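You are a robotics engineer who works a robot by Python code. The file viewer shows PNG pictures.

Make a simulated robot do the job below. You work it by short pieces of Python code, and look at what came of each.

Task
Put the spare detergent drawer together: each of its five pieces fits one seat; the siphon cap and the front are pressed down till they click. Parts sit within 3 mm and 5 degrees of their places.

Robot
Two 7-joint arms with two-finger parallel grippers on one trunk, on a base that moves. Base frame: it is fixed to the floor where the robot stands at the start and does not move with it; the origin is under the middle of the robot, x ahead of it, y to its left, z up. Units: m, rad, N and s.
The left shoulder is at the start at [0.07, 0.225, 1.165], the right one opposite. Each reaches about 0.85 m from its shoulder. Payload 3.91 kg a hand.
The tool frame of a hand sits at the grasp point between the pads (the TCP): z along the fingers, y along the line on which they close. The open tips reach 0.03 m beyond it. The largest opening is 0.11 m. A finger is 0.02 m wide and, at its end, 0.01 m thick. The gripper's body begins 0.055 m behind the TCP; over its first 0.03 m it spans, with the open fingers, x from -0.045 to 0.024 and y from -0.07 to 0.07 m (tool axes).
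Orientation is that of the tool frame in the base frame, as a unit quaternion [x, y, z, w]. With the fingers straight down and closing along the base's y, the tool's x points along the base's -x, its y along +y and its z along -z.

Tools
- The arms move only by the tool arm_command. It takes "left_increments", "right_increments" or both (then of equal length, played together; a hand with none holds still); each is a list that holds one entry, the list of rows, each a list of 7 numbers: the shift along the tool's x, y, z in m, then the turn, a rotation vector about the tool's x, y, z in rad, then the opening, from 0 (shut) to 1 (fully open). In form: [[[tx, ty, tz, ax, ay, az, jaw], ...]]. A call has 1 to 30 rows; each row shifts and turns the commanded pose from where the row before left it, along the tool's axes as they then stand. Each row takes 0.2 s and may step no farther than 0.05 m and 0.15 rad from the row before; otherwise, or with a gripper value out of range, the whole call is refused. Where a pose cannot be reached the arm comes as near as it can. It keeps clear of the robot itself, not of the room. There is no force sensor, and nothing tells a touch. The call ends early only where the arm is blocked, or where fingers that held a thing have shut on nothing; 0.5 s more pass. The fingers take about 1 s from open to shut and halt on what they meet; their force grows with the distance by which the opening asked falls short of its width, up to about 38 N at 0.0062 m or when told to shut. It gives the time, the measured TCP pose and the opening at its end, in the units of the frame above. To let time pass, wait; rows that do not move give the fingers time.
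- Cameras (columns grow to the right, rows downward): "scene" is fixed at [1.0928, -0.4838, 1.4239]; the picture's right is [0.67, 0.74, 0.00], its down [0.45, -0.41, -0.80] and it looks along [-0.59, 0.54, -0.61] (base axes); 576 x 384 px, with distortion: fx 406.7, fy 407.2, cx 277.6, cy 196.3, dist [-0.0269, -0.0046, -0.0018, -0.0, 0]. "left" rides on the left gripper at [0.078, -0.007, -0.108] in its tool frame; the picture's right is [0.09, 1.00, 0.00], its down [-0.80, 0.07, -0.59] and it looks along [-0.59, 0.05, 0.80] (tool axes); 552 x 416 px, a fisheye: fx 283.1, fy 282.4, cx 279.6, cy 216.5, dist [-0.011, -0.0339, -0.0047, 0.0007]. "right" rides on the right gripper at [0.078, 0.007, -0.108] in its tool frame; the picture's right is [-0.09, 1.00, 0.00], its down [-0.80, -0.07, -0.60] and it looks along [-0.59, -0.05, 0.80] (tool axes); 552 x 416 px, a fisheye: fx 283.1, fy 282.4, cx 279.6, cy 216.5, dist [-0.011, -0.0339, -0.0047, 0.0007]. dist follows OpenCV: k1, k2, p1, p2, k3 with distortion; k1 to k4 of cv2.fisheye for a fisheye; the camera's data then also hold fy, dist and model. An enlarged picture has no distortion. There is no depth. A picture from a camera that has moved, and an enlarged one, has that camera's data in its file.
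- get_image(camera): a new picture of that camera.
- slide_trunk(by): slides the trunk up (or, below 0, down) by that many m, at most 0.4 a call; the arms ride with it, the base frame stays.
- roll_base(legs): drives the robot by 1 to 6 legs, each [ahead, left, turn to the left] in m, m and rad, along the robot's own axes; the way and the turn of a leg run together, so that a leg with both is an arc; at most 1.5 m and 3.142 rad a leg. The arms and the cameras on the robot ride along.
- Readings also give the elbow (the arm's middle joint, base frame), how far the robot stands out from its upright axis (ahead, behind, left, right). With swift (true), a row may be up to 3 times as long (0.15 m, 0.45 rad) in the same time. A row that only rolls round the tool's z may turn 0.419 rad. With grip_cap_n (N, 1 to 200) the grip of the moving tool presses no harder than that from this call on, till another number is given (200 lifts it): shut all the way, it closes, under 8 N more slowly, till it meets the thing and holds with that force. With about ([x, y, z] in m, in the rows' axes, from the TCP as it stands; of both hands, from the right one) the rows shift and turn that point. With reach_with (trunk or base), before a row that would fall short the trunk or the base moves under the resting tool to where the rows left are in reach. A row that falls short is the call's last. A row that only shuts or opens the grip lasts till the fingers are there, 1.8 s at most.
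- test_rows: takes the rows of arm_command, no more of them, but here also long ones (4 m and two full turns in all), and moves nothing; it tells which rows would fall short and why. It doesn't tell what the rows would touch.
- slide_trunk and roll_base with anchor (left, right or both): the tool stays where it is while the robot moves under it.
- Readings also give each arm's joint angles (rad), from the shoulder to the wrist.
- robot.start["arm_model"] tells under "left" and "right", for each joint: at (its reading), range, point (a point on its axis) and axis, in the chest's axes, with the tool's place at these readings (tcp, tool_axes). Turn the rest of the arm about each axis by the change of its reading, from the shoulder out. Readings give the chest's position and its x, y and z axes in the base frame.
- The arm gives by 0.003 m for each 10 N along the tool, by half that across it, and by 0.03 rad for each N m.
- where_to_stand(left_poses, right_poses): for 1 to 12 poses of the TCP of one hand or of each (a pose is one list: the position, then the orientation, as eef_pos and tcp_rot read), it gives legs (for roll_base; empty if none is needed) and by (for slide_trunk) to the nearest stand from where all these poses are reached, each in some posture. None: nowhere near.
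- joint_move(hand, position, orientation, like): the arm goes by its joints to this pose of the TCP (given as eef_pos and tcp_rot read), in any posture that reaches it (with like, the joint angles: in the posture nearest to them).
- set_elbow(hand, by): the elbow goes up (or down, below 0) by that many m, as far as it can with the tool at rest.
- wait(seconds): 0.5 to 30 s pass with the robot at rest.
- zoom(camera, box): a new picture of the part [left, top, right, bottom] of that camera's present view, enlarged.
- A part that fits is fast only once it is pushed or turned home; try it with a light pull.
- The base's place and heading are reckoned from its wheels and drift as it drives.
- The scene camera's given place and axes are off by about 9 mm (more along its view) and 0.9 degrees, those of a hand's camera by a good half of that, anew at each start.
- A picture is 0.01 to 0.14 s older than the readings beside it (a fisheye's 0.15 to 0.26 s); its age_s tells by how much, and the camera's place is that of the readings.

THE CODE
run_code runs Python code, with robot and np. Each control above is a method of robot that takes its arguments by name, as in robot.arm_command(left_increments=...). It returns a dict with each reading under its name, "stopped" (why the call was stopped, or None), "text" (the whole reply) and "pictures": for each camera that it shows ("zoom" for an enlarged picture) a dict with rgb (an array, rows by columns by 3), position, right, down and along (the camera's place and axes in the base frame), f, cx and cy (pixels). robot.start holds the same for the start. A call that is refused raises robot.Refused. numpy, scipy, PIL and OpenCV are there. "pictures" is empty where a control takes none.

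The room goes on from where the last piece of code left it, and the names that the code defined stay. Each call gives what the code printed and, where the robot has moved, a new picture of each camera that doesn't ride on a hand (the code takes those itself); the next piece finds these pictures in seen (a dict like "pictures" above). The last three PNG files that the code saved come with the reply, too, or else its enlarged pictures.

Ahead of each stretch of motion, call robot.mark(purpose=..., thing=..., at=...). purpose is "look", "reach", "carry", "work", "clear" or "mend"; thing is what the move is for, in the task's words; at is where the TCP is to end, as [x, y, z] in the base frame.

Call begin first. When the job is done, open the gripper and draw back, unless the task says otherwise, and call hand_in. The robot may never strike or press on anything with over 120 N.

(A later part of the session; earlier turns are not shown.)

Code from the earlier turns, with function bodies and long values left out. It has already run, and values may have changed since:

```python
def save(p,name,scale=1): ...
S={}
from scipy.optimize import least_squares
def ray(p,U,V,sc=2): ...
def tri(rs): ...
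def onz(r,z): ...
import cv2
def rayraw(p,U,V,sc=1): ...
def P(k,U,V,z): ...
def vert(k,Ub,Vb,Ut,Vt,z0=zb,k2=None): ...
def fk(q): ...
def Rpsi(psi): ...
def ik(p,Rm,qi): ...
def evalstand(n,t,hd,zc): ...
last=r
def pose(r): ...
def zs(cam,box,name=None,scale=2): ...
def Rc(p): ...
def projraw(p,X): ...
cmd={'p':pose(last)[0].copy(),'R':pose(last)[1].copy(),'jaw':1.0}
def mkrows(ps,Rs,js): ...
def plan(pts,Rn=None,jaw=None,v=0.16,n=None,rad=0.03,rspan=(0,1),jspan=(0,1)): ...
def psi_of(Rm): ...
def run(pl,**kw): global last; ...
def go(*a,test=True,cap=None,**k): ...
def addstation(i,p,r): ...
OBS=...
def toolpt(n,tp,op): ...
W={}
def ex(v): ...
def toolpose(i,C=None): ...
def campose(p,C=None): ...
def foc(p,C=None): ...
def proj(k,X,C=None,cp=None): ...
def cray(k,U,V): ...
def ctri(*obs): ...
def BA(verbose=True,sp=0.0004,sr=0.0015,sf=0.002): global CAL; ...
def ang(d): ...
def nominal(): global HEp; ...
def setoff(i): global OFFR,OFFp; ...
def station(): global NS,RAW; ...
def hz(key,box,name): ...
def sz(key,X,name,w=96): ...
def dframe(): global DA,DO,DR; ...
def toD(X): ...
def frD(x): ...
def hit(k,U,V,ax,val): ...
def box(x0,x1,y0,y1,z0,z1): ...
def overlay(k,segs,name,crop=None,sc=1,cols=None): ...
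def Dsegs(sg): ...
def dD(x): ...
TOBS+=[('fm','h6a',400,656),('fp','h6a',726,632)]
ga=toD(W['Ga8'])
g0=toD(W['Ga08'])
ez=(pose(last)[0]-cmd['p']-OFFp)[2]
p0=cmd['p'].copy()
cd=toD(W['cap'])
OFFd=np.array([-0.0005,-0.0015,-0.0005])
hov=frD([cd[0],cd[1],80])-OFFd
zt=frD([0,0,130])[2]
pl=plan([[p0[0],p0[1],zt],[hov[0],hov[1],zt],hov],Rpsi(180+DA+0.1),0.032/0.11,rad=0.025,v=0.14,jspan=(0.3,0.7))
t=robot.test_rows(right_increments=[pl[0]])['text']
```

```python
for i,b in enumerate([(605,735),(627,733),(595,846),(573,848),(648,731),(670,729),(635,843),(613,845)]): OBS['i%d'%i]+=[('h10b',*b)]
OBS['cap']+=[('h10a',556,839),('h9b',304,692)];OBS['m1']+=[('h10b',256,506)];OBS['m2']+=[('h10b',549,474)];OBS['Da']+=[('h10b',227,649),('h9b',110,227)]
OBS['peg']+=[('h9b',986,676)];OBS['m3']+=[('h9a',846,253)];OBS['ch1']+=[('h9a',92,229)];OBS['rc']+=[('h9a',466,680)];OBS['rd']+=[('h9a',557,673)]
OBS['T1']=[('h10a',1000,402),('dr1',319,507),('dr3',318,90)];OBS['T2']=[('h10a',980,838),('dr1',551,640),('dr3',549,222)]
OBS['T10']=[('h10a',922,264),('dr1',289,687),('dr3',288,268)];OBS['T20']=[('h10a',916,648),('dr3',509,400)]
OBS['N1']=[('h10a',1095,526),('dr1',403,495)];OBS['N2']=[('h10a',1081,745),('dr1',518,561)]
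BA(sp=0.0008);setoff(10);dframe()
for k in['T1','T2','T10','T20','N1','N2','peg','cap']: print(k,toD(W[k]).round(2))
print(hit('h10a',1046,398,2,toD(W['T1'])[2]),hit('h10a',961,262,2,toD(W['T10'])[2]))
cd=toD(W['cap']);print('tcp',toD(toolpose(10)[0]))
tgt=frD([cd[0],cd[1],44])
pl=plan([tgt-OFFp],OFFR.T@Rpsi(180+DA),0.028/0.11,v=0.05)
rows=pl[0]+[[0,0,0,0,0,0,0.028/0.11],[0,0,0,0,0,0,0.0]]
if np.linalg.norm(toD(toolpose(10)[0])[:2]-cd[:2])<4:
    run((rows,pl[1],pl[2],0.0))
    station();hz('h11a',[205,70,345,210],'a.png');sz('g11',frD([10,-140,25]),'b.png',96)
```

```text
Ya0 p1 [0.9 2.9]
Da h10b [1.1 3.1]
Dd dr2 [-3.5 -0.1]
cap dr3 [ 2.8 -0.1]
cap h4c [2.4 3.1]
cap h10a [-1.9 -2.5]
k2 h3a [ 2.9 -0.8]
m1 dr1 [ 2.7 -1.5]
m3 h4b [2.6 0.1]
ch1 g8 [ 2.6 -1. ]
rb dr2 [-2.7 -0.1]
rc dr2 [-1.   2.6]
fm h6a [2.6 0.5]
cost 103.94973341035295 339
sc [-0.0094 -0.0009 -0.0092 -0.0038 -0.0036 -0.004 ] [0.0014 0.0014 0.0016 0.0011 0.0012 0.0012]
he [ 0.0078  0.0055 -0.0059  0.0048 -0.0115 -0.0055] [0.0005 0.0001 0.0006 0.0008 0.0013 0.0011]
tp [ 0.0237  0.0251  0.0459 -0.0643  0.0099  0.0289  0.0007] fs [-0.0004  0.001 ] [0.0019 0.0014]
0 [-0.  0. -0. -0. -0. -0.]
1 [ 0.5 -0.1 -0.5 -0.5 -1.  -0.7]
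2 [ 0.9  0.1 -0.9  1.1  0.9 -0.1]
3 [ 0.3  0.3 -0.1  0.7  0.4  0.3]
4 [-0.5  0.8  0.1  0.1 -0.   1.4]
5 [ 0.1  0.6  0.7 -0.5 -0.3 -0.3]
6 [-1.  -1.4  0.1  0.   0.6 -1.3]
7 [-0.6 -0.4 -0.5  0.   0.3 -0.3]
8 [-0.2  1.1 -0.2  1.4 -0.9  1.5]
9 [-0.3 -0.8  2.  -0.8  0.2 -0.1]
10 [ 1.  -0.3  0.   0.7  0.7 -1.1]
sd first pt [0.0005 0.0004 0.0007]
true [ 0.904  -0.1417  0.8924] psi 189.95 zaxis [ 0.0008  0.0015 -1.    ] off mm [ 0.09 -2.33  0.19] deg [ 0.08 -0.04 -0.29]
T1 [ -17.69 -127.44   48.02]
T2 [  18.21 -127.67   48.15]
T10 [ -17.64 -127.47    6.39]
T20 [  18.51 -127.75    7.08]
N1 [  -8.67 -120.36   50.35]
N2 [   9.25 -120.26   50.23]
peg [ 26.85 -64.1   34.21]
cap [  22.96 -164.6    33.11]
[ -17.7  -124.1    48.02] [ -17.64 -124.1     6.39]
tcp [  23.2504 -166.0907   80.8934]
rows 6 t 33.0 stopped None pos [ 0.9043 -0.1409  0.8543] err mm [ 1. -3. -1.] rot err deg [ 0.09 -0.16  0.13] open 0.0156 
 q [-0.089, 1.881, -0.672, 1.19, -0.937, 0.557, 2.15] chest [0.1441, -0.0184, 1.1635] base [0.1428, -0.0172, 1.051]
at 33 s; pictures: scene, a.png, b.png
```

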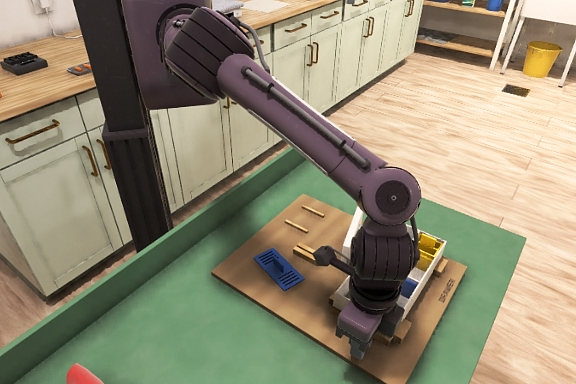

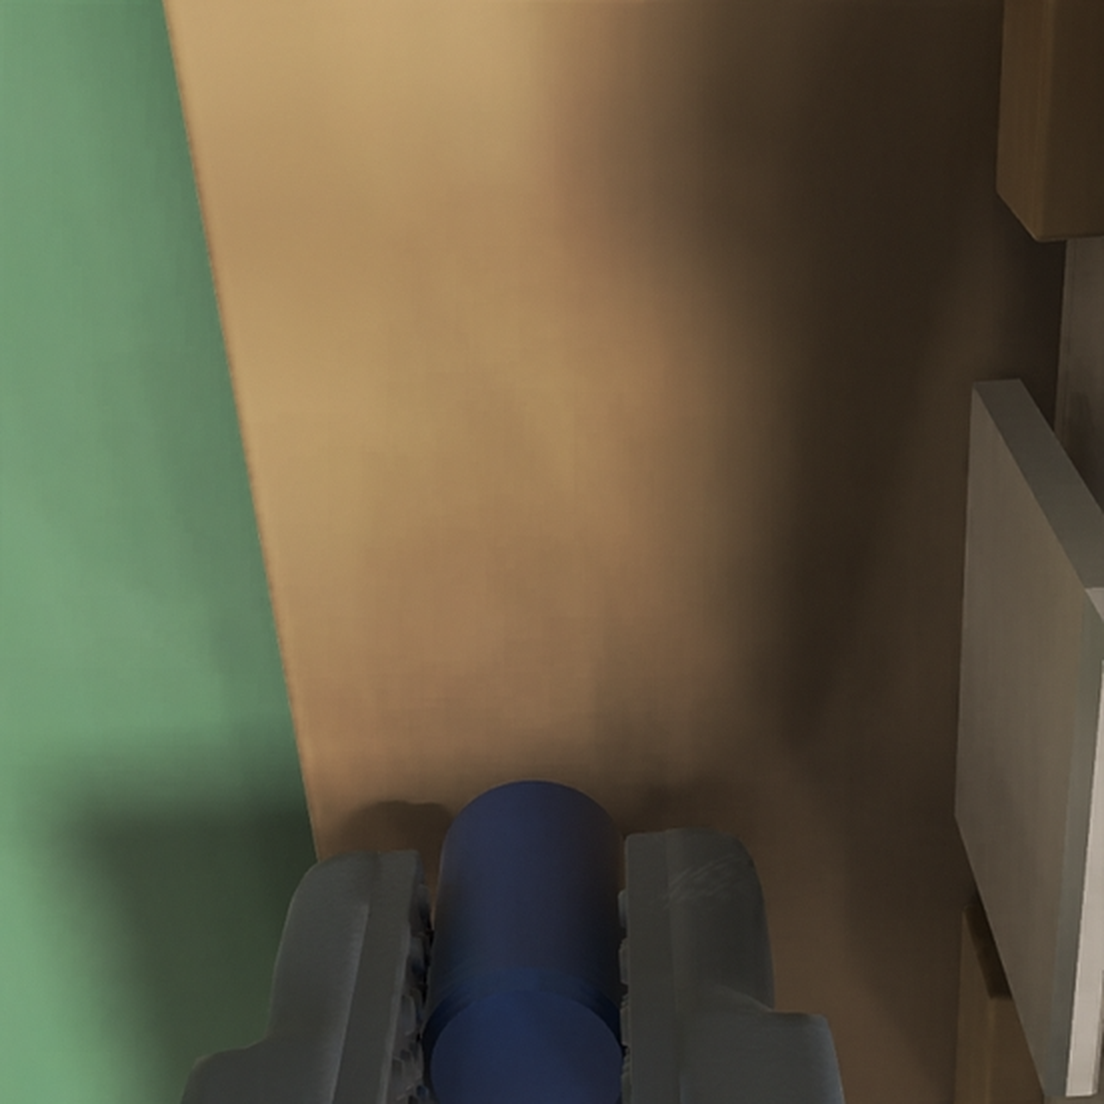

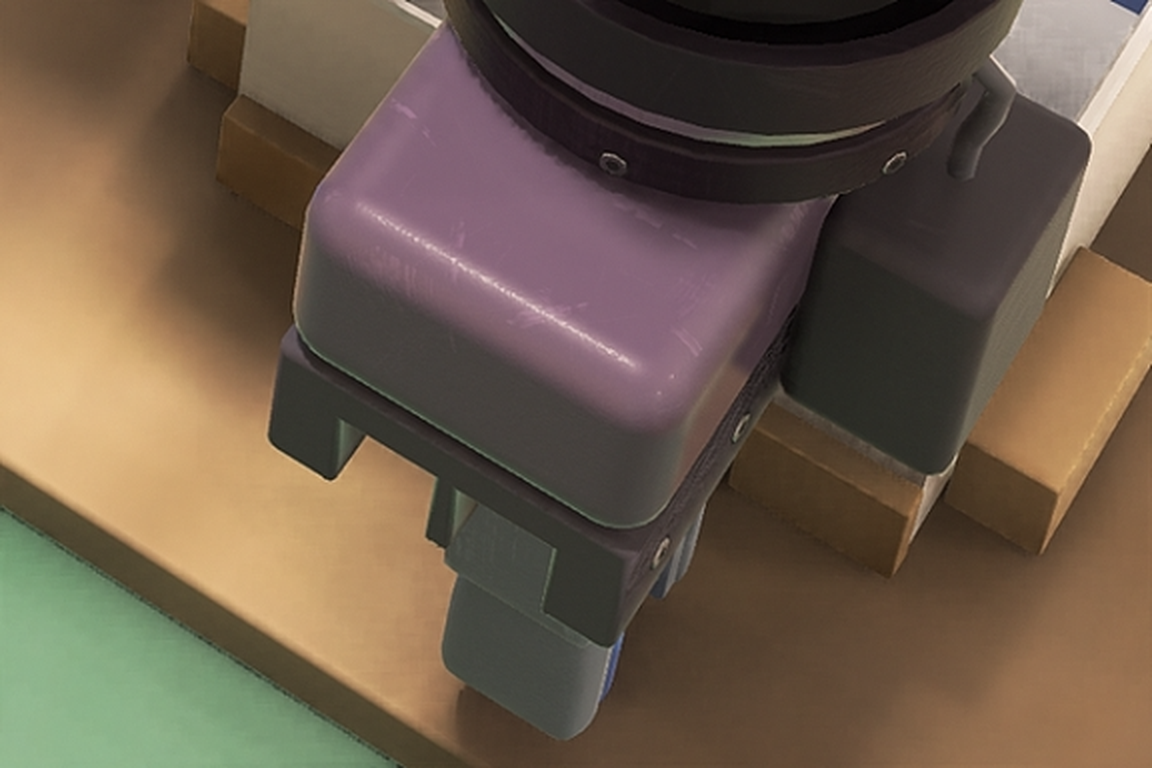

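```python
pg=toD(W['peg']);OFFd=np.array([0.0,-0.0018,0.0])
hov=frD([pg[0],pg[1],86])-OFFd
p0=cmd['p'].copy();zt=frD([0,0,122])[2]
pl=plan([[p0[0],p0[1],zt],[hov[0],hov[1],zt],hov],rad=0.025,v=0.11)
t=robot.test_rows(right_increments=[pl[0]])['text'];print(t)
robot.mark(purpose='carry',thing='siphon cap',at=[float(x) for x in frD([pg[0],pg[1],52])])
if t.startswith('every'):
    run(pl);station();hz('h12a',[222,135,322,235],'a.png');sz('g12',frD([20,-80,45]),'b.png',96);hz('h12b',[150,30,370,250],'c.png')
```

```text
every row is in reach
rows 9 t 35.3 stopped None pos [ 0.8882 -0.0397  0.8958] err mm [-1.4 -0.8 -1.7] rot err deg [ 0.08 -0.04  0.13] open 0.0156 
 q [-0.283, 1.979, -0.328, 1.326, -1.035, 0.527, 2.334] chest [0.1444, -0.0181, 1.1638] base [0.1428, -0.0172, 1.051]
at 35 s; pictures: scene, a.png, b.png, c.png
```

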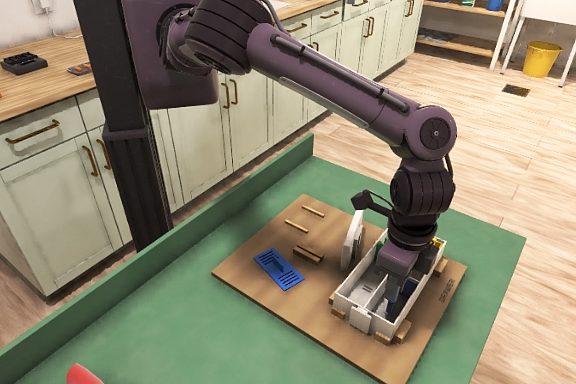

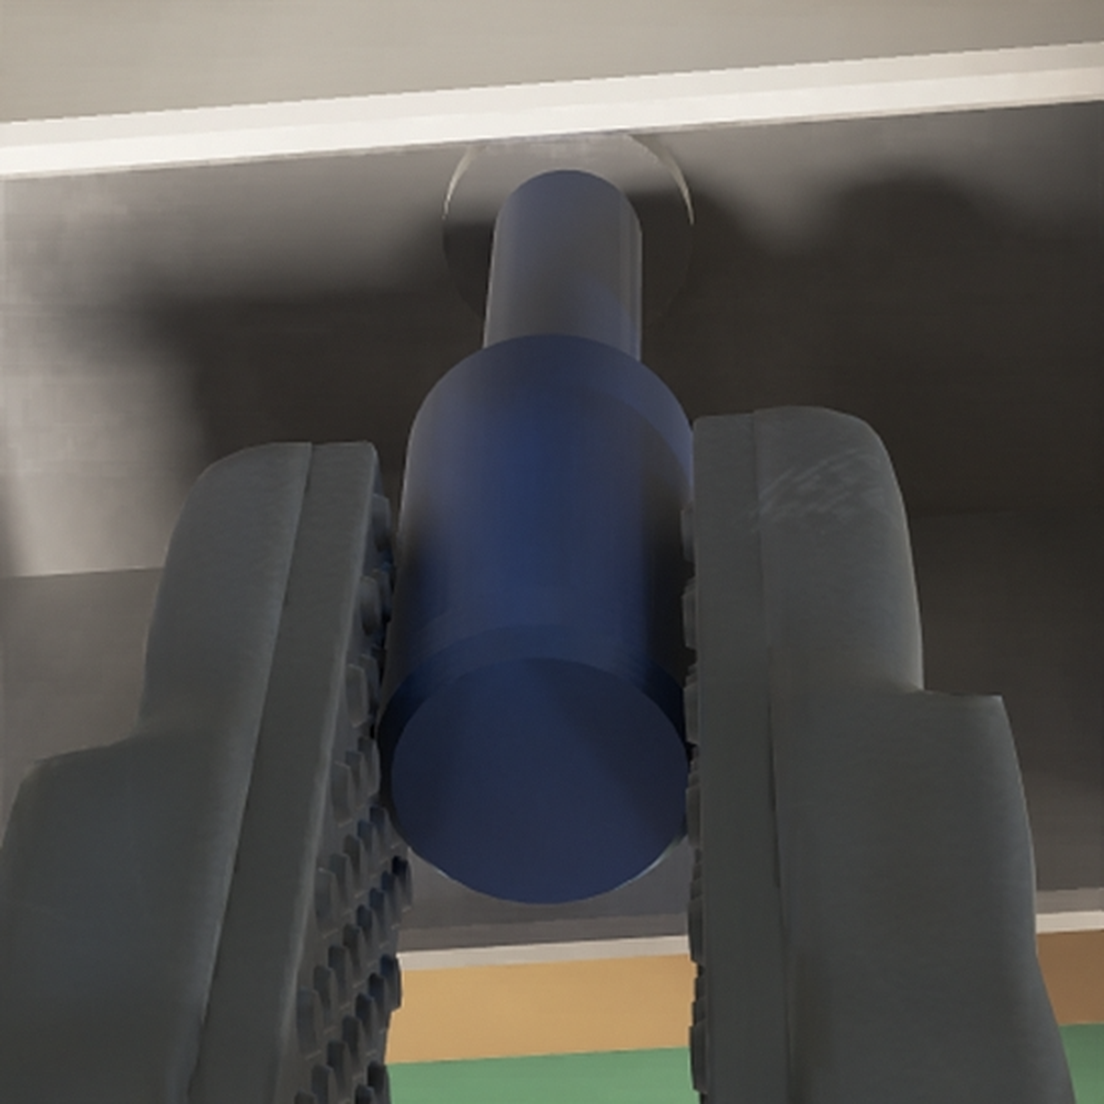

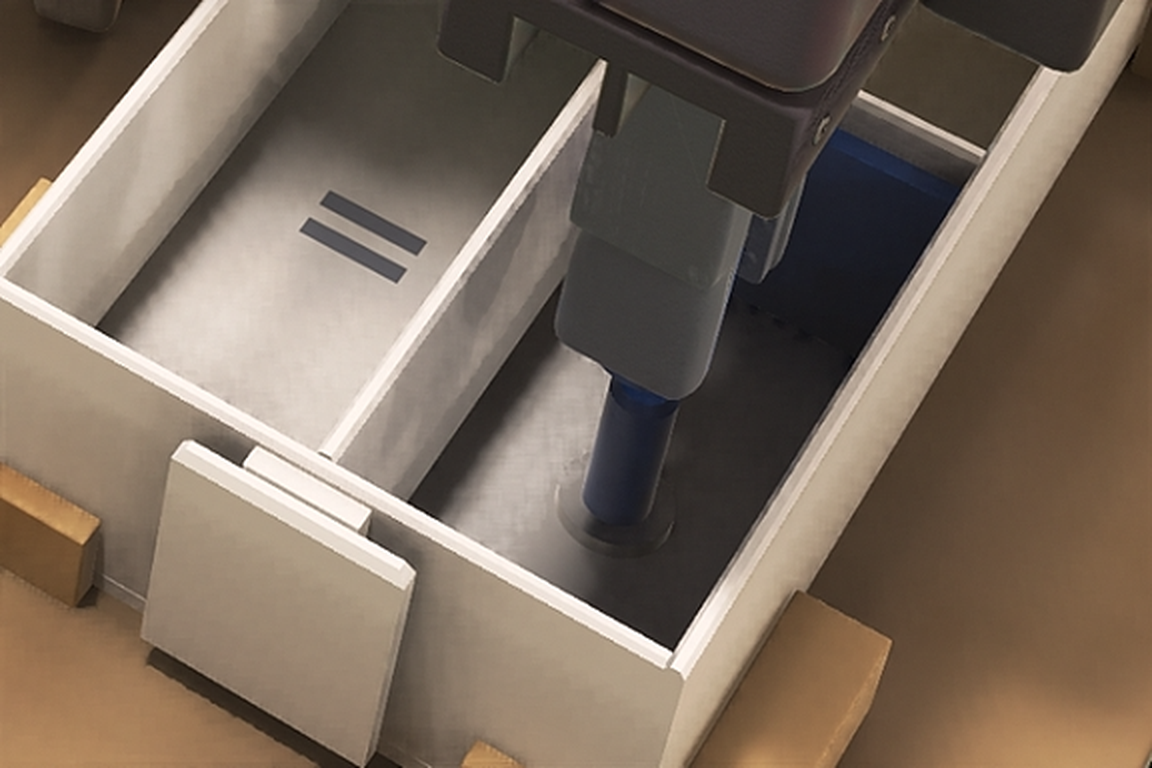

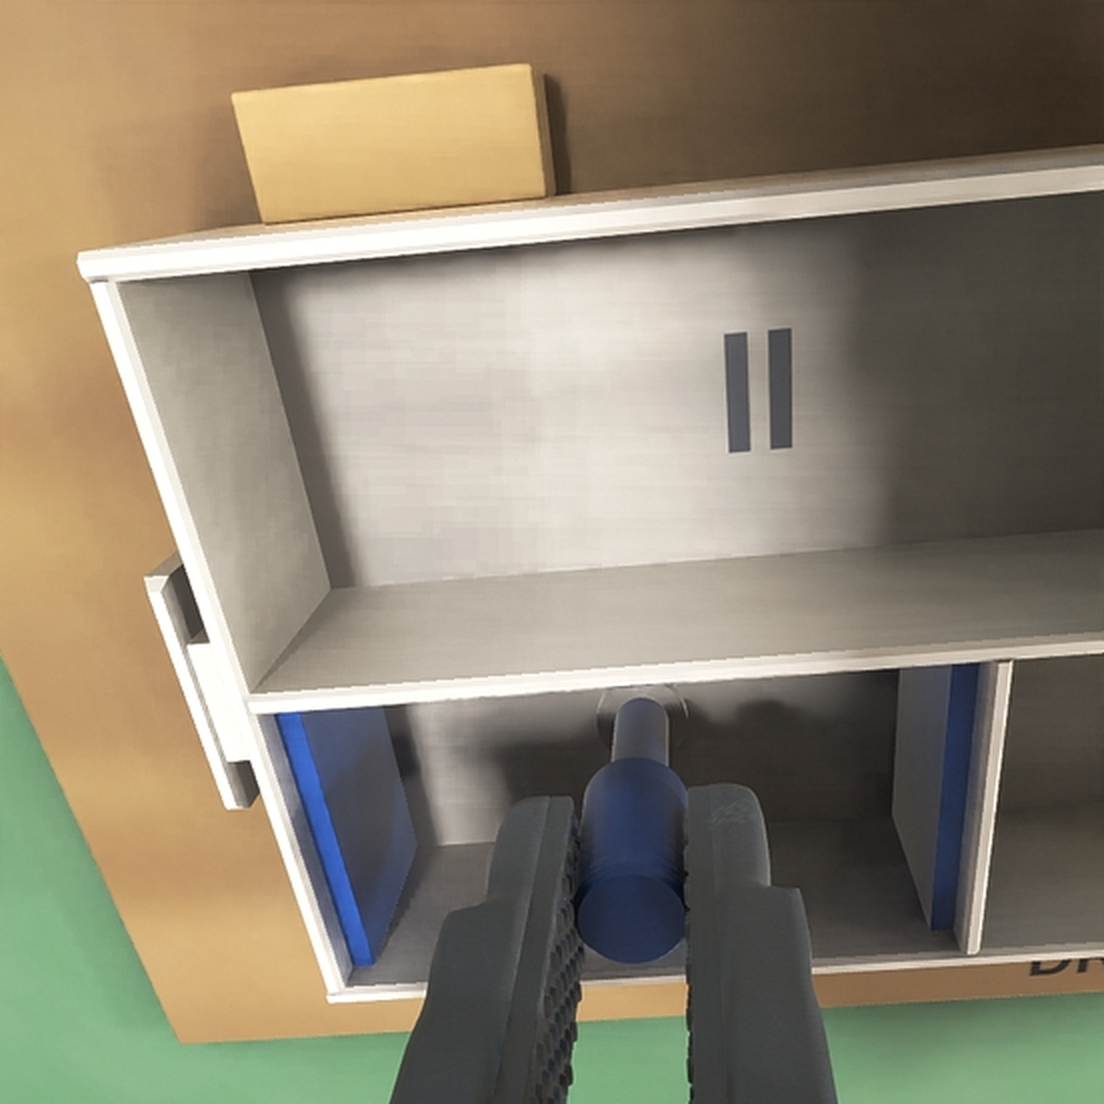

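```python
for i,b in enumerate([(724,334),(747,332),(751,451),(729,453),(768,330),(792,328),(793,447),(771,449)]): OBS['i%d'%i]+=[('h12b',*b)]
OBS['m1']+=[('h12b',232,94)];OBS['m2']+=[('h12b',531,64)];OBS['Da']+=[('h12b',78,254)];OBS['Db']+=[('h12b',329,1003)];OBS['T1']+=[('h12b',145,577),('h11a',1086,589)];OBS['T2']+=[('h12b',226,809),('h11a',1052,1092)]
OBS['T10']+=[('h11a',973,382)];OBS['T20']+=[('h11a',955,818)]
TOBS+=[('fm','h12a',373,443),('fp','h12a',694,417)]
BA(sp=0.0008);setoff(12);dframe()
t11=toD(toolpose(11)[0]);t12=toD(toolpose(12)[0]);print(t11,t12,'peg',toD(W['peg']),'cap0',toD(W['cap']))
zt=33.1+t12[2]-t11[2]
pts=np.array([hit('h12a',u,v,2,zt) for u,v in [(392,775),(690,785),(540,659),(545,903)]]);print(pts)
cc=np.array([(pts[2,0]+pts[3,0])/2,(pts[0,1]+pts[1,1])/2,zt]);print('cap top centre',cc)
print('cap bottom apex',hit('h12a',550,334,2,zt-32.8),'peg base apex',hit('h12a',566,170,2,7.2),hit('h12a',494,228,2,7.2),hit('h12a',641,228,2,7.2))
def circ(c,r,n=40):
    P_=[np.array(c)+r*np.array([np.cos(a),np.sin(a),0]) for a in np.linspace(0,2*np.pi,n+1)];return list(zip(P_[:-1],P_[1:]))
pg=toD(W['peg'])
overlay('h12a',[Dsegs(circ(cc,7.5)+circ(cc-[0,0,32.8],8.5)),Dsegs(circ([pg[0],pg[1],7.2],5.1)+circ([pg[0],pg[1],33],5.1))],'a.png')
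print('ledges',hit('h12b',354,965,0,52),hit('h12b',375,964,0,52),hit('h12b',930,930,0,52),hit('h12b',953,929,0,52),hit('dr1',791,101,0,1.4),hit('dr1',802,85,0,1.4))
```

```text
Ya0 p1 [0.9 3. ]
Da h10b [1.2 2.8]
Dd dr2 [-3.6 -0.1]
cap dr3 [3.  0.2]
cap h4c [2.1 3.2]
cap h10a [-1.4 -3.3]
k2 h3a [ 2.9 -0.8]
m1 dr1 [ 3.3 -1.3]
m3 h4b [2.7 0. ]
ch1 g8 [ 2.6 -0.9]
rb dr2 [-2.7 -0.1]
rc dr2 [-1.   2.6]
T2 h11a [-4.7  0.4]
T10 dr1 [-2.7 -0.1]
fp h12a [-1.   2.8]
cost 119.25703006313607 379
sc [-0.0093 -0.0007 -0.009  -0.004  -0.0036 -0.0037] [0.0013 0.0013 0.0016 0.0011 0.0012 0.0011]
he [ 0.0079  0.0055 -0.0061  0.0046 -0.0112 -0.0058] [0.0005 0.0001 0.0006 0.0007 0.0013 0.001 ]
tp [ 0.0237  0.0251  0.0459 -0.0644  0.0098  0.0292  0.0008] fs [-0.0006  0.0013] [0.0019 0.0014]
0 [-0. -0.  0. -0.  0. -0.]
1 [ 0.4 -0.1 -0.5 -0.4 -1.2 -0.7]
2 [ 0.9  0.1 -0.9  1.2  0.7  0. ]
3 [ 0.3  0.3 -0.2  0.7  0.4  0.3]
4 [-0.6  0.9 -0.   0.2 -0.3  1.6]
5 [ 0.   0.7  0.6 -0.6 -0.3 -0.3]
6 [-1.  -1.4  0.1 -0.   0.6 -1.2]
7 [-0.6 -0.4 -0.6  0.1  0.3 -0.3]
8 [-0.2  1.1 -0.3  1.4 -1.   1.6]
9 [-0.4 -0.8  1.9 -0.9  0.1 -0. ]
10 [ 1.2 -0.2 -0.1  0.6  0.8 -0.6]
11 [-0.2  0.1  0.4  0.8  0.4 -1.2]
12 [ 0.3 -0.5  0.2 -0.5  0.4  0.2]
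sd first pt [0.0005 0.0004 0.0006]
true [ 0.8888 -0.0404  0.8962] psi 190.54 zaxis [-0.0015  0.0002 -1.    ] off mm [-0.79 -1.53 -1.35] deg [0.09 0.04 0.12]
[  24.1373 -164.7072   43.339 ] [ 26.123  -63.8086  84.6783] peg [ 26.843  -64.0868  34.2197] cap0 [  22.9723 -164.6175   33.1122]
[[ 25.03 -71.26  74.44]
 [ 26.75 -56.33  74.44]
 [ 18.71 -63.16  74.44]
 [ 33.64 -64.34  74.44]]
cap top centre [ 26.175  -63.795   74.4392]
cap bottom apex [ 17.46 -63.44  41.64] peg base apex [ 22.34 -63.74   7.2 ] [ 26.16 -69.03   7.2 ] [ 26.91 -59.     7.2 ]
ledges [  52.   -116.71   45.64] [  52.   -112.91   45.72] [ 52.   -15.47  45.48] [ 52.   -11.56  45.59] [  1.4  -12.96  42.44] [ 1.4  -9.09 42.62]
at 35 s; pictures: a.png
```

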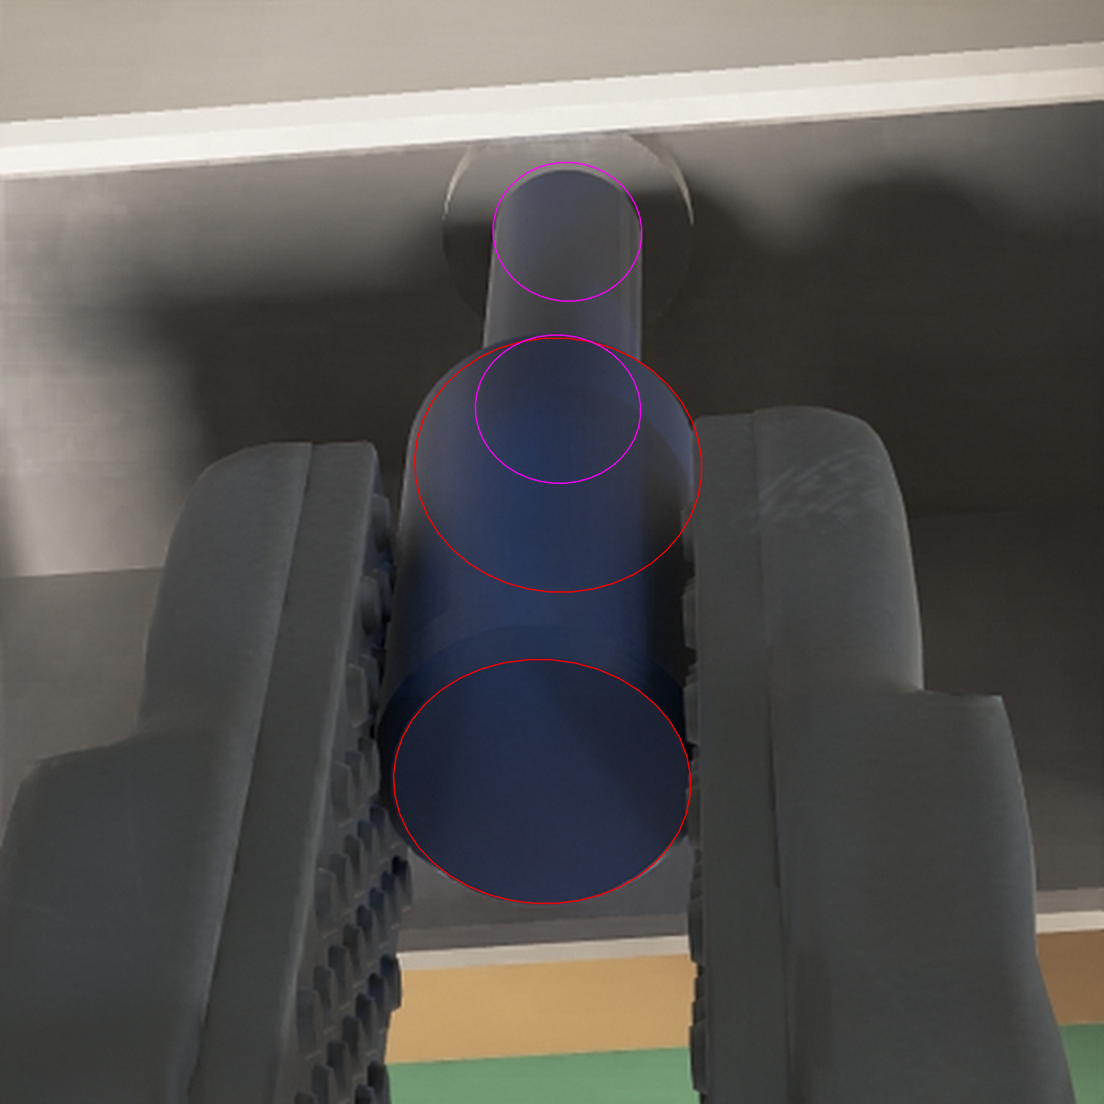

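```python
sz('g12b',frD([26,-64,38]),None,48)
S['g12b']['rgb']=(255*(S['g12b']['rgb']/255.)**0.5).astype(np.uint8)
save(S['g12b'],'a.png',2)
overlay('g12b',[Dsegs(circ([25.95,-64.05,41.64],8.5)),Dsegs(circ([pg[0],pg[1],8],5.0)+circ([pg[0],pg[1],32.7],5.0))],'b.png')
print(hit('h10a',556,839,2,33.1),hit('h10a',560,616,2,0.3),hit('h11a',532,781,2,0.3),hit('dr3',409,689,2,0.3))
```

```text
[  23.33 -164.52   33.1 ] [  14.88 -163.82    0.3 ] [  15.66 -164.36    0.3 ] [  27.1 -172.     0.3]
at 35 s; pictures: a.png, b.png
```

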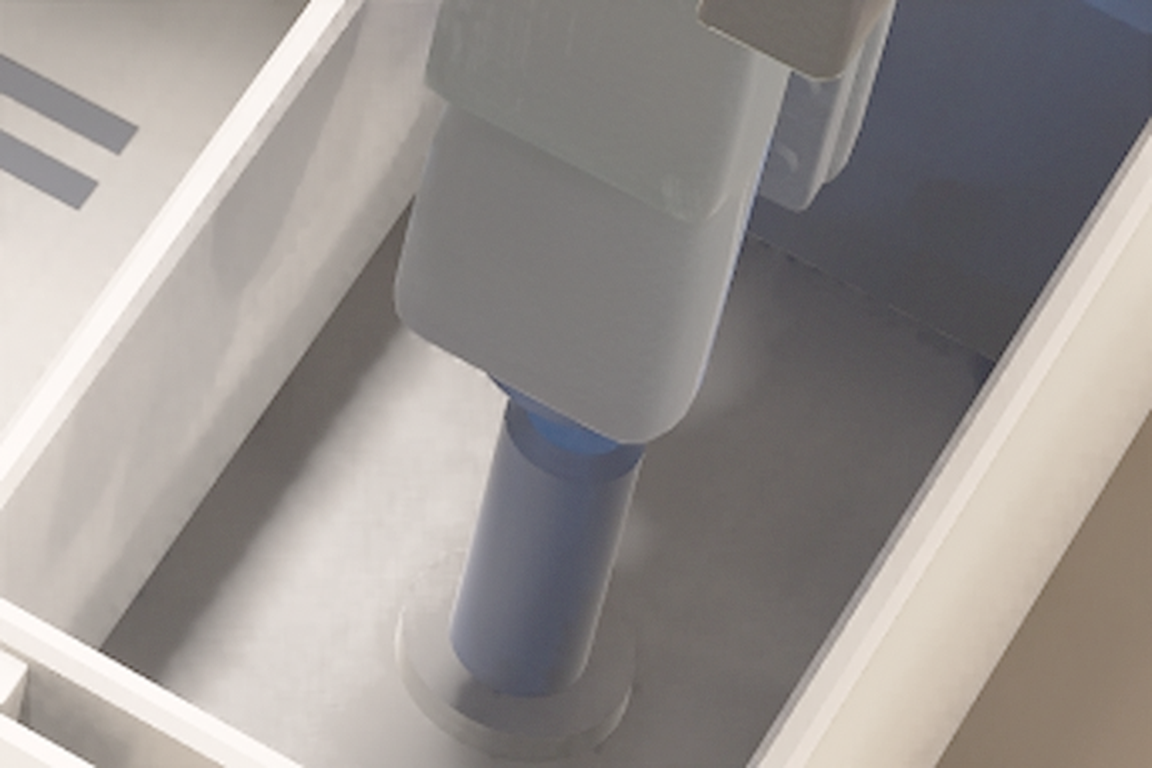

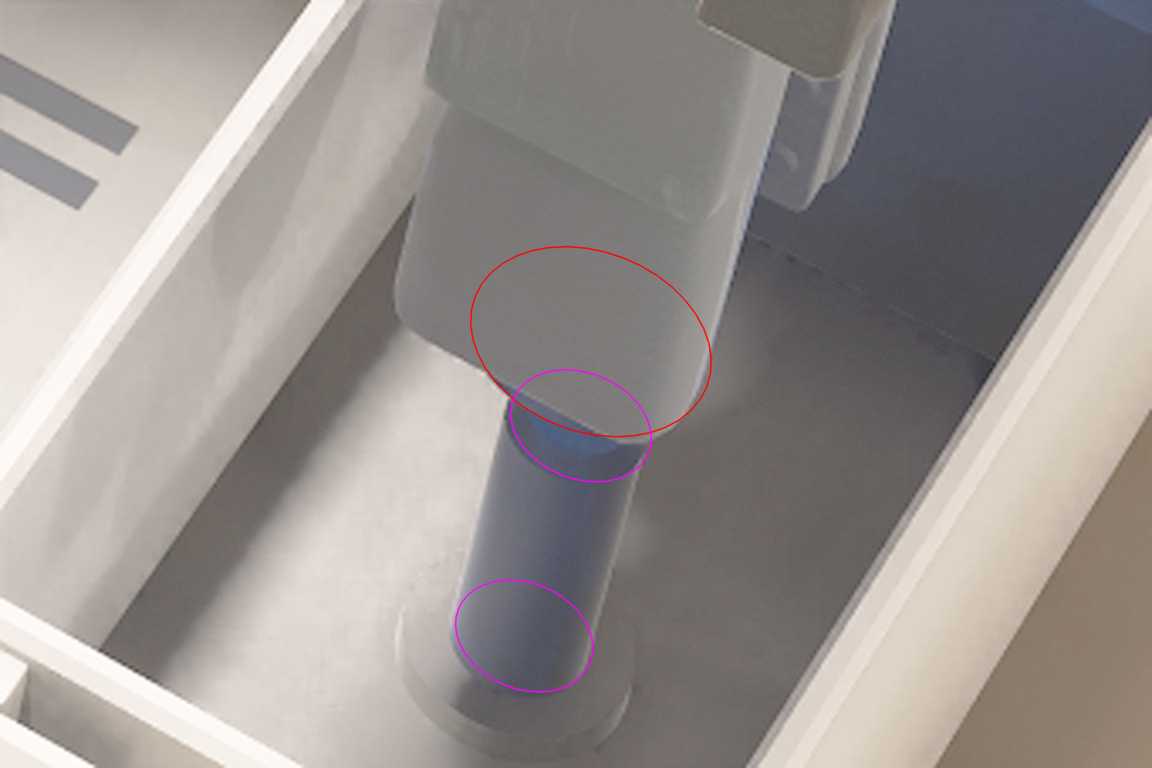

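```python
p0=cmd['p'].copy();pc0=p0.copy()
go([p0+dD([0.9,0,-2.5]),p0+dD([0.9,0,-16])],v=0.02,rad=0.002)
ez=(pose(last)[0]-cmd['p']-OFFp)[2]
if ez<0.003:
    robot.mark(purpose='work',thing='siphon cap',at=[float(x) for x in frD([pg[0],pg[1],51])])
    go([p0+dD([0.9,0,-33.6-7])],v=0.02)
station();hz('h13a',[222,135,322,235],'a.png');sz('g13',frD([26,-64,25]),None,64);hz('h13b',[130,30,370,270],'c.png')
S['g13']['rgb']=(255*(S['g13']['rgb']/255.)**0.6).astype(np.uint8);save(S['g13'],'b.png',2)
```

```text
rows 5 t 37.1 stopped None pos [ 0.891  -0.0399  0.8809] err mm [ 0.5 -1.2 -0.6] rot err deg [ 0.08 -0.04  0.13] open 0.0156 
 q [-0.326, 1.957, -0.304, 1.312, -1.014, 0.511, 2.335] chest [0.1446, -0.0181, 1.1638] base [0.1428, -0.0172, 1.051]
rows 7 t 38.9 stopped None pos [ 0.8901 -0.0399  0.8606] err mm [-0.4 -1.2  3.7] rot err deg [-0.02 -0.17  0.13] open 0.0156 
 q [-0.421, 1.927, -0.243, 1.286, -0.979, 0.494, 2.342] chest [0.1448, -0.0183, 1.1634] base [0.1428, -0.0172, 1.051]
at 39 s; pictures: scene, a.png, c.png, b.png
```

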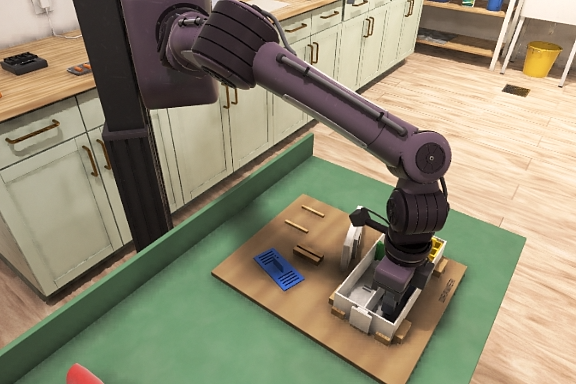

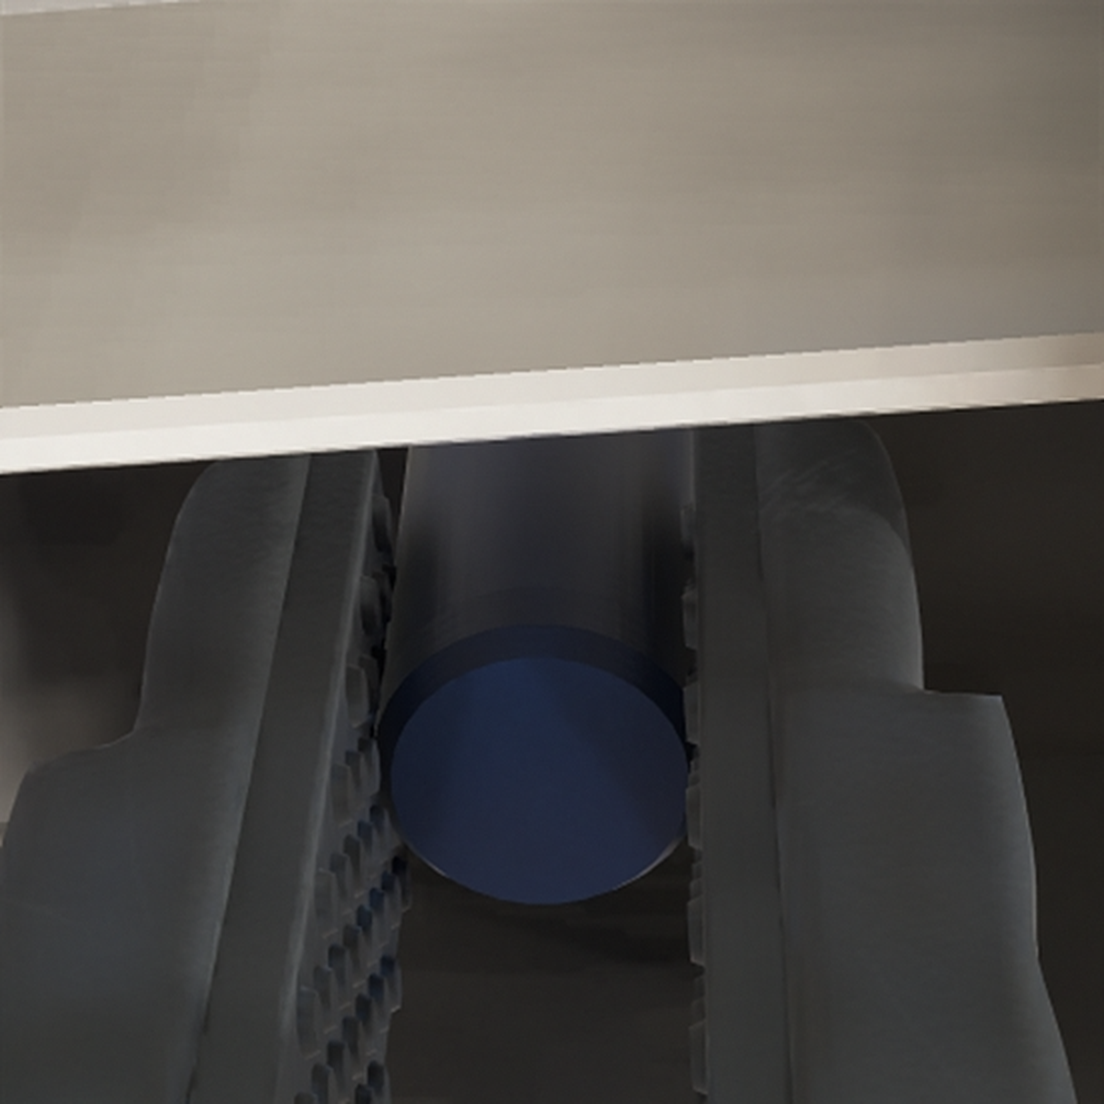

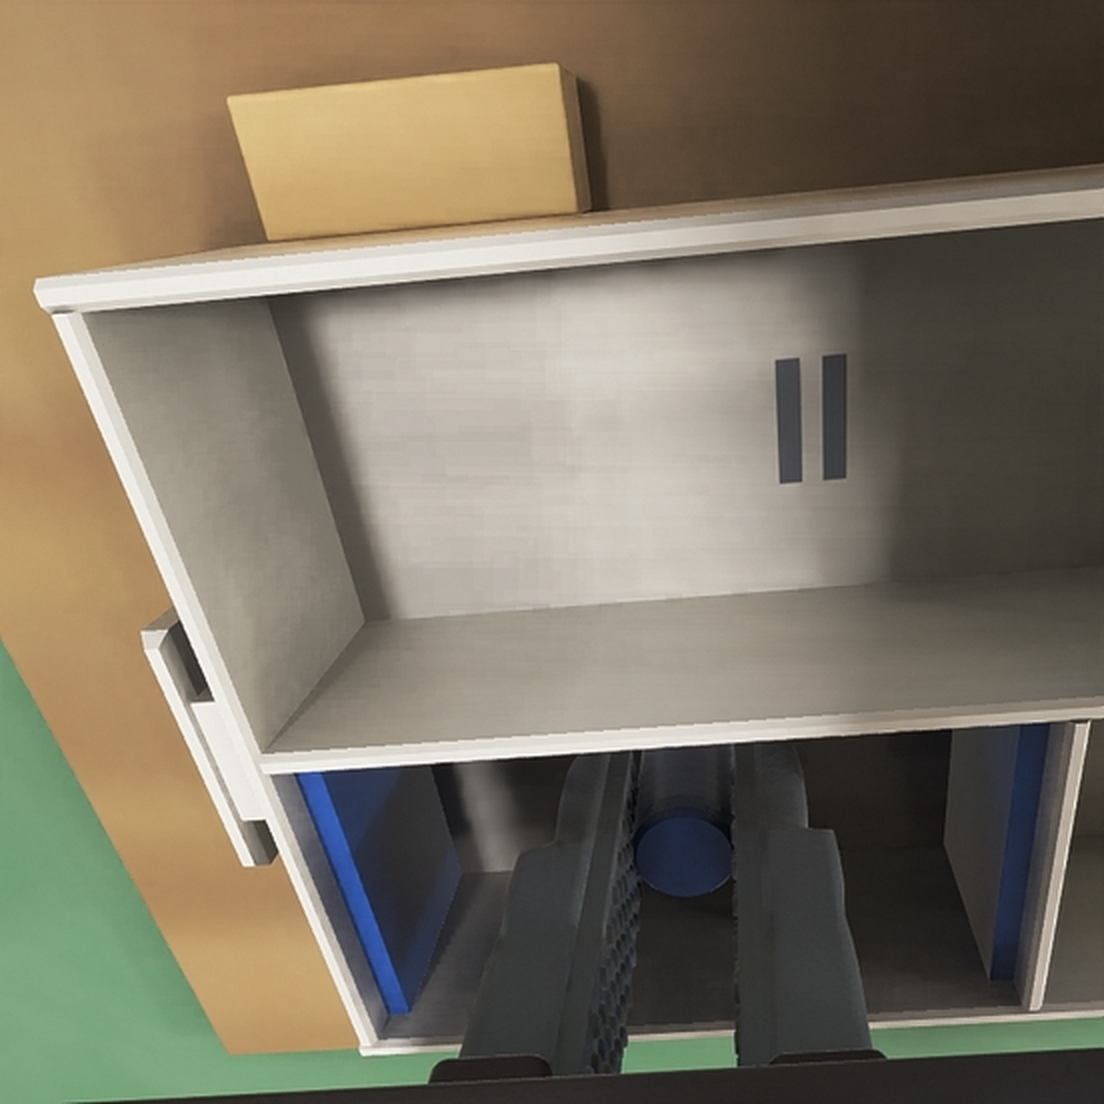

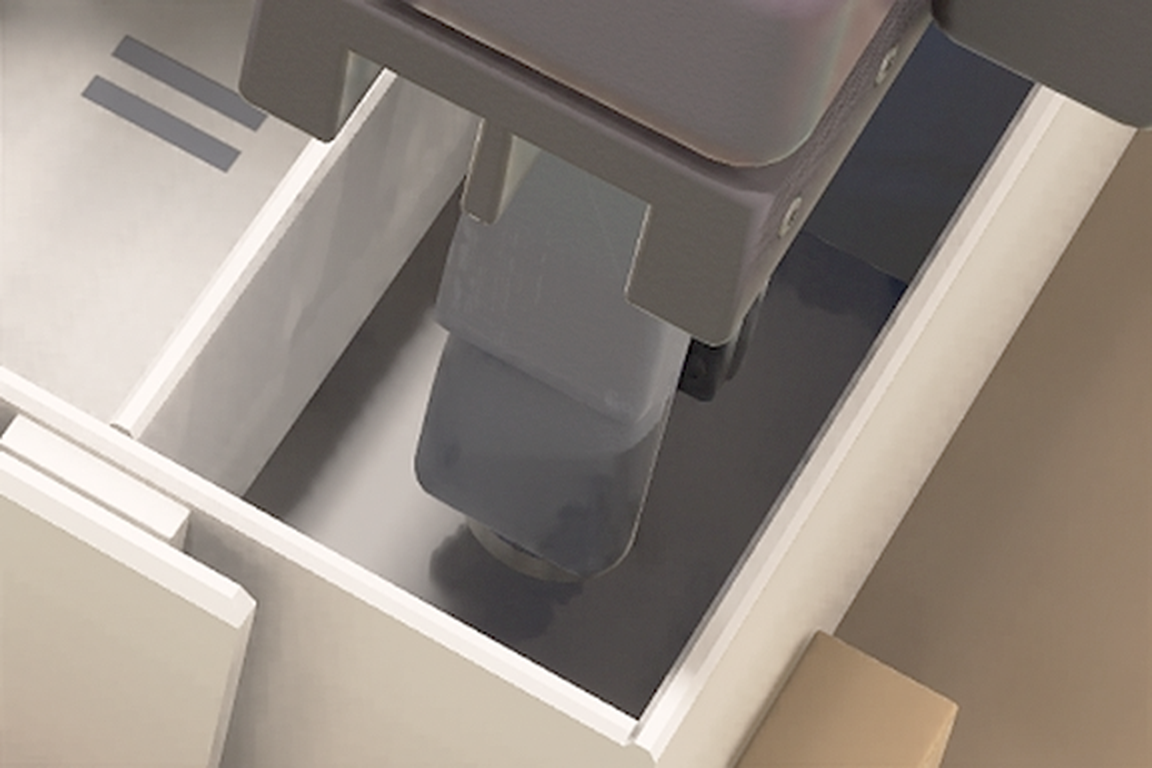

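```python
for i,b in enumerate([(775,360),(799,358),(802,482),(779,484),(822,356),(847,353),(846,478),(823,480)]): OBS['i%d'%i]+=[('h13b',*b)]
OBS['m1']+=[('h13b',226,98)];OBS['m2']+=[('h13b',558,63)];OBS['Da']+=[('h13b',36,279)];OBS['Db']+=[('h13b',361,1056)];OBS['T1']+=[('h13b',142,632)];OBS['T2']+=[('h13b',245,867)]
BA(False,sp=0.0008);OFF12=OFFp.copy();setoff(13);dframe()
t12=toD(toolpose(12)[0]);t13=toD(toolpose(13)[0]);print(t12,t13,'cap bottom',41.64+t13[2]-t12[2],'top',hit('h13a',541,781,0,26.85))
```

```text
true [ 0.8901 -0.04    0.8616] psi 190.5 zaxis [ 0.0008  0.0004 -1.    ] off mm [-0.39 -1.29  4.65] deg [ 0.11 -0.09  0.08]
[ 26.1093 -63.8054  84.674 ] [ 27.4586 -63.719   50.16  ] cap bottom 7.125929645374512 top [ 26.85 -63.65  40.61]
at 39 s; pictures: none, as the robot has not moved
```

```python
def shift(k1,k2,U,V,w=40):
    a=cv2.cvtColor(S[k1]['rgb'],cv2.COLOR_RGB2GRAY);b=cv2.cvtColor(S[k2]['rgb'],cv2.COLOR_RGB2GRAY)
    p=np.array([[[(U+.5)/2-.5,(V+.5)/2-.5]]],np.float32)
    q,st,e=cv2.calcOpticalFlowPyrLK(a,b,p,None,winSize=(w//2+1,w//2+1),maxLevel=3)
    return (q[0,0]+.5)*2-.5
def track(k1,k2):
    # tool motion from station of k1 to picture k2, via tracked known points
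    o=[(n,U,V) for n in OBS for k,U,V in OBS[n] if k==k1]
    X=np.array([W[n] for n,_,_ in o]);uv=np.array([shift(k1,k2,U,V)-[U,V] for _,U,V in o])+proj(k1,X)
    cp,cR=campose(S[k1]);tp=toolpose(S[k1]['st'])[0]
    def f(x): return np.r_[(proj(k1,X,cp=(tp+x[:3]+ex(x[3:])@(cp-tp),ex(x[3:])@cR))-uv).ravel()/0.3,x[3:]/0.003]
    r_=least_squares(f,np.zeros(6),loss='soft_l1',x_scale=0.001)
    print('tool moved (drawer axes, mm)',(r_.x[:3]@DR*1000).round(2),'rot',np.degrees(r_.x[3:]).round(2),'max res px',np.abs(r_.fun[:-3]*0.3).max().round(2))
go([pc0+dD([0.9,0,-44])],n=2)
S['t1']=zs('right',[130,30,370,270]);track('h13b','t1')
go([pc0+dD([0.9,0,-32.0])],n=4)
S['t2']=zs('right',[130,30,370,270],'a.png');track('h13b','t2')
S['t3']=zs('right',[222,135,322,235]);print(shift('h13a','t3',545,903,80),shift('h13a','t3',540,659,80))
```

```text
rows 2 t 39.5 stopped None pos [ 0.89   -0.0398  0.8606] err mm [-0.5 -1.1  7.1] rot err deg [ 0.09 -0.16 -0.1 ] open 0.0156 
 q [-0.431, 1.929, -0.234, 1.285, -0.979, 0.492, 2.344] chest [0.1421, -0.019, 1.1643] base [0.1428, -0.0172, 1.051]
tool moved (drawer axes, mm) [-0.08  0.   -0.09] rot [-0.05 -0.16  0.01] max res px 0.67
rows 4 t 40.8 stopped None pos [ 0.8882 -0.0388  0.8642] err mm [-2.3 -0.1 -1.3] rot err deg [-0.14 -0.06  0.13] open 0.0156 
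 q [-0.389, 1.93, -0.26, 1.302, -0.993, 0.485, 2.342] chest [0.1447, -0.0175, 1.1642] base [0.1428, -0.0171, 1.051]
tool moved (drawer axes, mm) [ 0.23 -0.25 -0.27] rot [-0.08  0.36 -0.16] max res px 1.88
[548.1738 903.7202] [553.1638 659.8929]
at 41 s; pictures: scene, a.png
```

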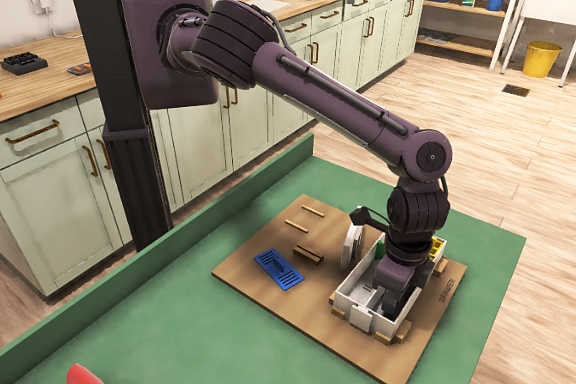

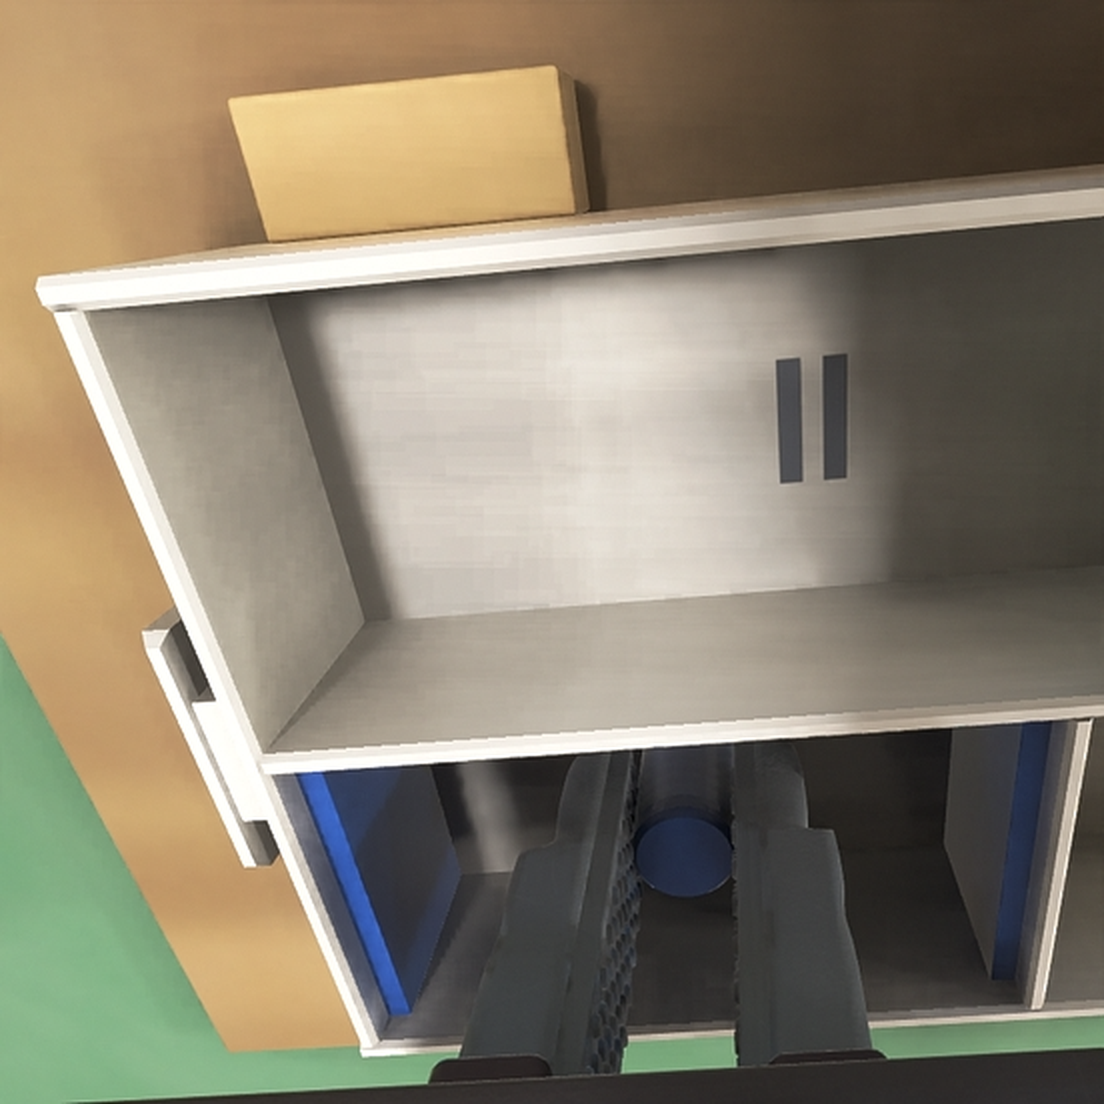

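```python
pl=plan([pc0+dD([0.9,0,-35.0])],n=2)
run(pl)
p0=cmd['p'].copy()
robot.mark(purpose='clear',thing='siphon cap',at=[float(p0[0]),float(p0[1]),0.92])
run(([[0,0,0,0,0,0,0.028/0.11]],p0,cmd['R'],0.028/0.11))
Lc=np.mean([toD(W[k]) for k in['La','Lb','Lc','Ld']],0);aL=ang(W['Lb']+W['Lc']-W['La']-W['Ld']);print(Lc,aL)
print('tab',toD(ctri(('p2',405,256),('h6b',710,535),('h2b',630,588))[0]),toD(ctri(('p2',515,368),('h6b',712,772),('h2b',443,712))[0]))
OFFd=np.array([-0.0018,-0.0018,-0.0012])
hov=frD([Lc[0],Lc[1],70])-OFFd
robot.mark(purpose='reach',thing='blue slotted lid piece of the drawer',at=[float(x) for x in frD([Lc[0],Lc[1],38.5])])
zt=frD([0,0,115])[2]
pl=plan([[p0[0],p0[1],zt],[hov[0],hov[1],zt],hov],Rpsi(180+aL),0.028/0.11,rad=0.025,v=0.14,rspan=(0.3,0.9))
t=robot.test_rows(right_increments=[pl[0]+[[0,0,0.032,0,0,0,0.2]]])['text'];print(t)
if t.startswith('every'):
    run(pl);station();hz('h14a',[170,60,370,260],'a.png');sz('g14',frD([20,-80,35]),'b.png',96)
```

```text
rows 2 t 41.5 stopped None pos [ 0.8895 -0.04    0.8625] err mm [-1.  -1.3 -0. ] rot err deg [ 0.21 -0.15  0.02] open 0.0156 
 q [-0.393, 1.923, -0.258, 1.299, -0.988, 0.487, 2.34] chest [0.1446, -0.0177, 1.1643] base [0.1428, -0.0172, 1.051]
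rows 1 t 42.2 stopped None pos [ 0.8886 -0.0394  0.862 ] err mm [-1.9 -0.7 -0.5] rot err deg [ 0.2  -0.03  0.02] open 0.0276 
 q [-0.396, 1.925, -0.255, 1.295, -0.99, 0.49, 2.339] chest [0.1442, -0.0175, 1.1643] base [0.1428, -0.0172, 1.051]
[-192.1483  -98.9056    4.2347] -6.386729046436475
tab [-206.808   -94.6038   23.6293] [-177.5684 -103.244    23.4759]
every row is in reach
rows 12 t 45.8 stopped None pos [ 0.6799 -0.1131  0.8804] err mm [-2.  -1.5 -2.2] rot err deg [ 0.11 -0.01  0.2 ] open 0.0276 
 q [0.674, 2.309, -1.272, 2.22, -0.892, 0.195, 2.803] chest [0.1444, -0.0182, 1.1656] base [0.1428, -0.0172, 1.051]
at 46 s; pictures: scene, a.png, b.png
```

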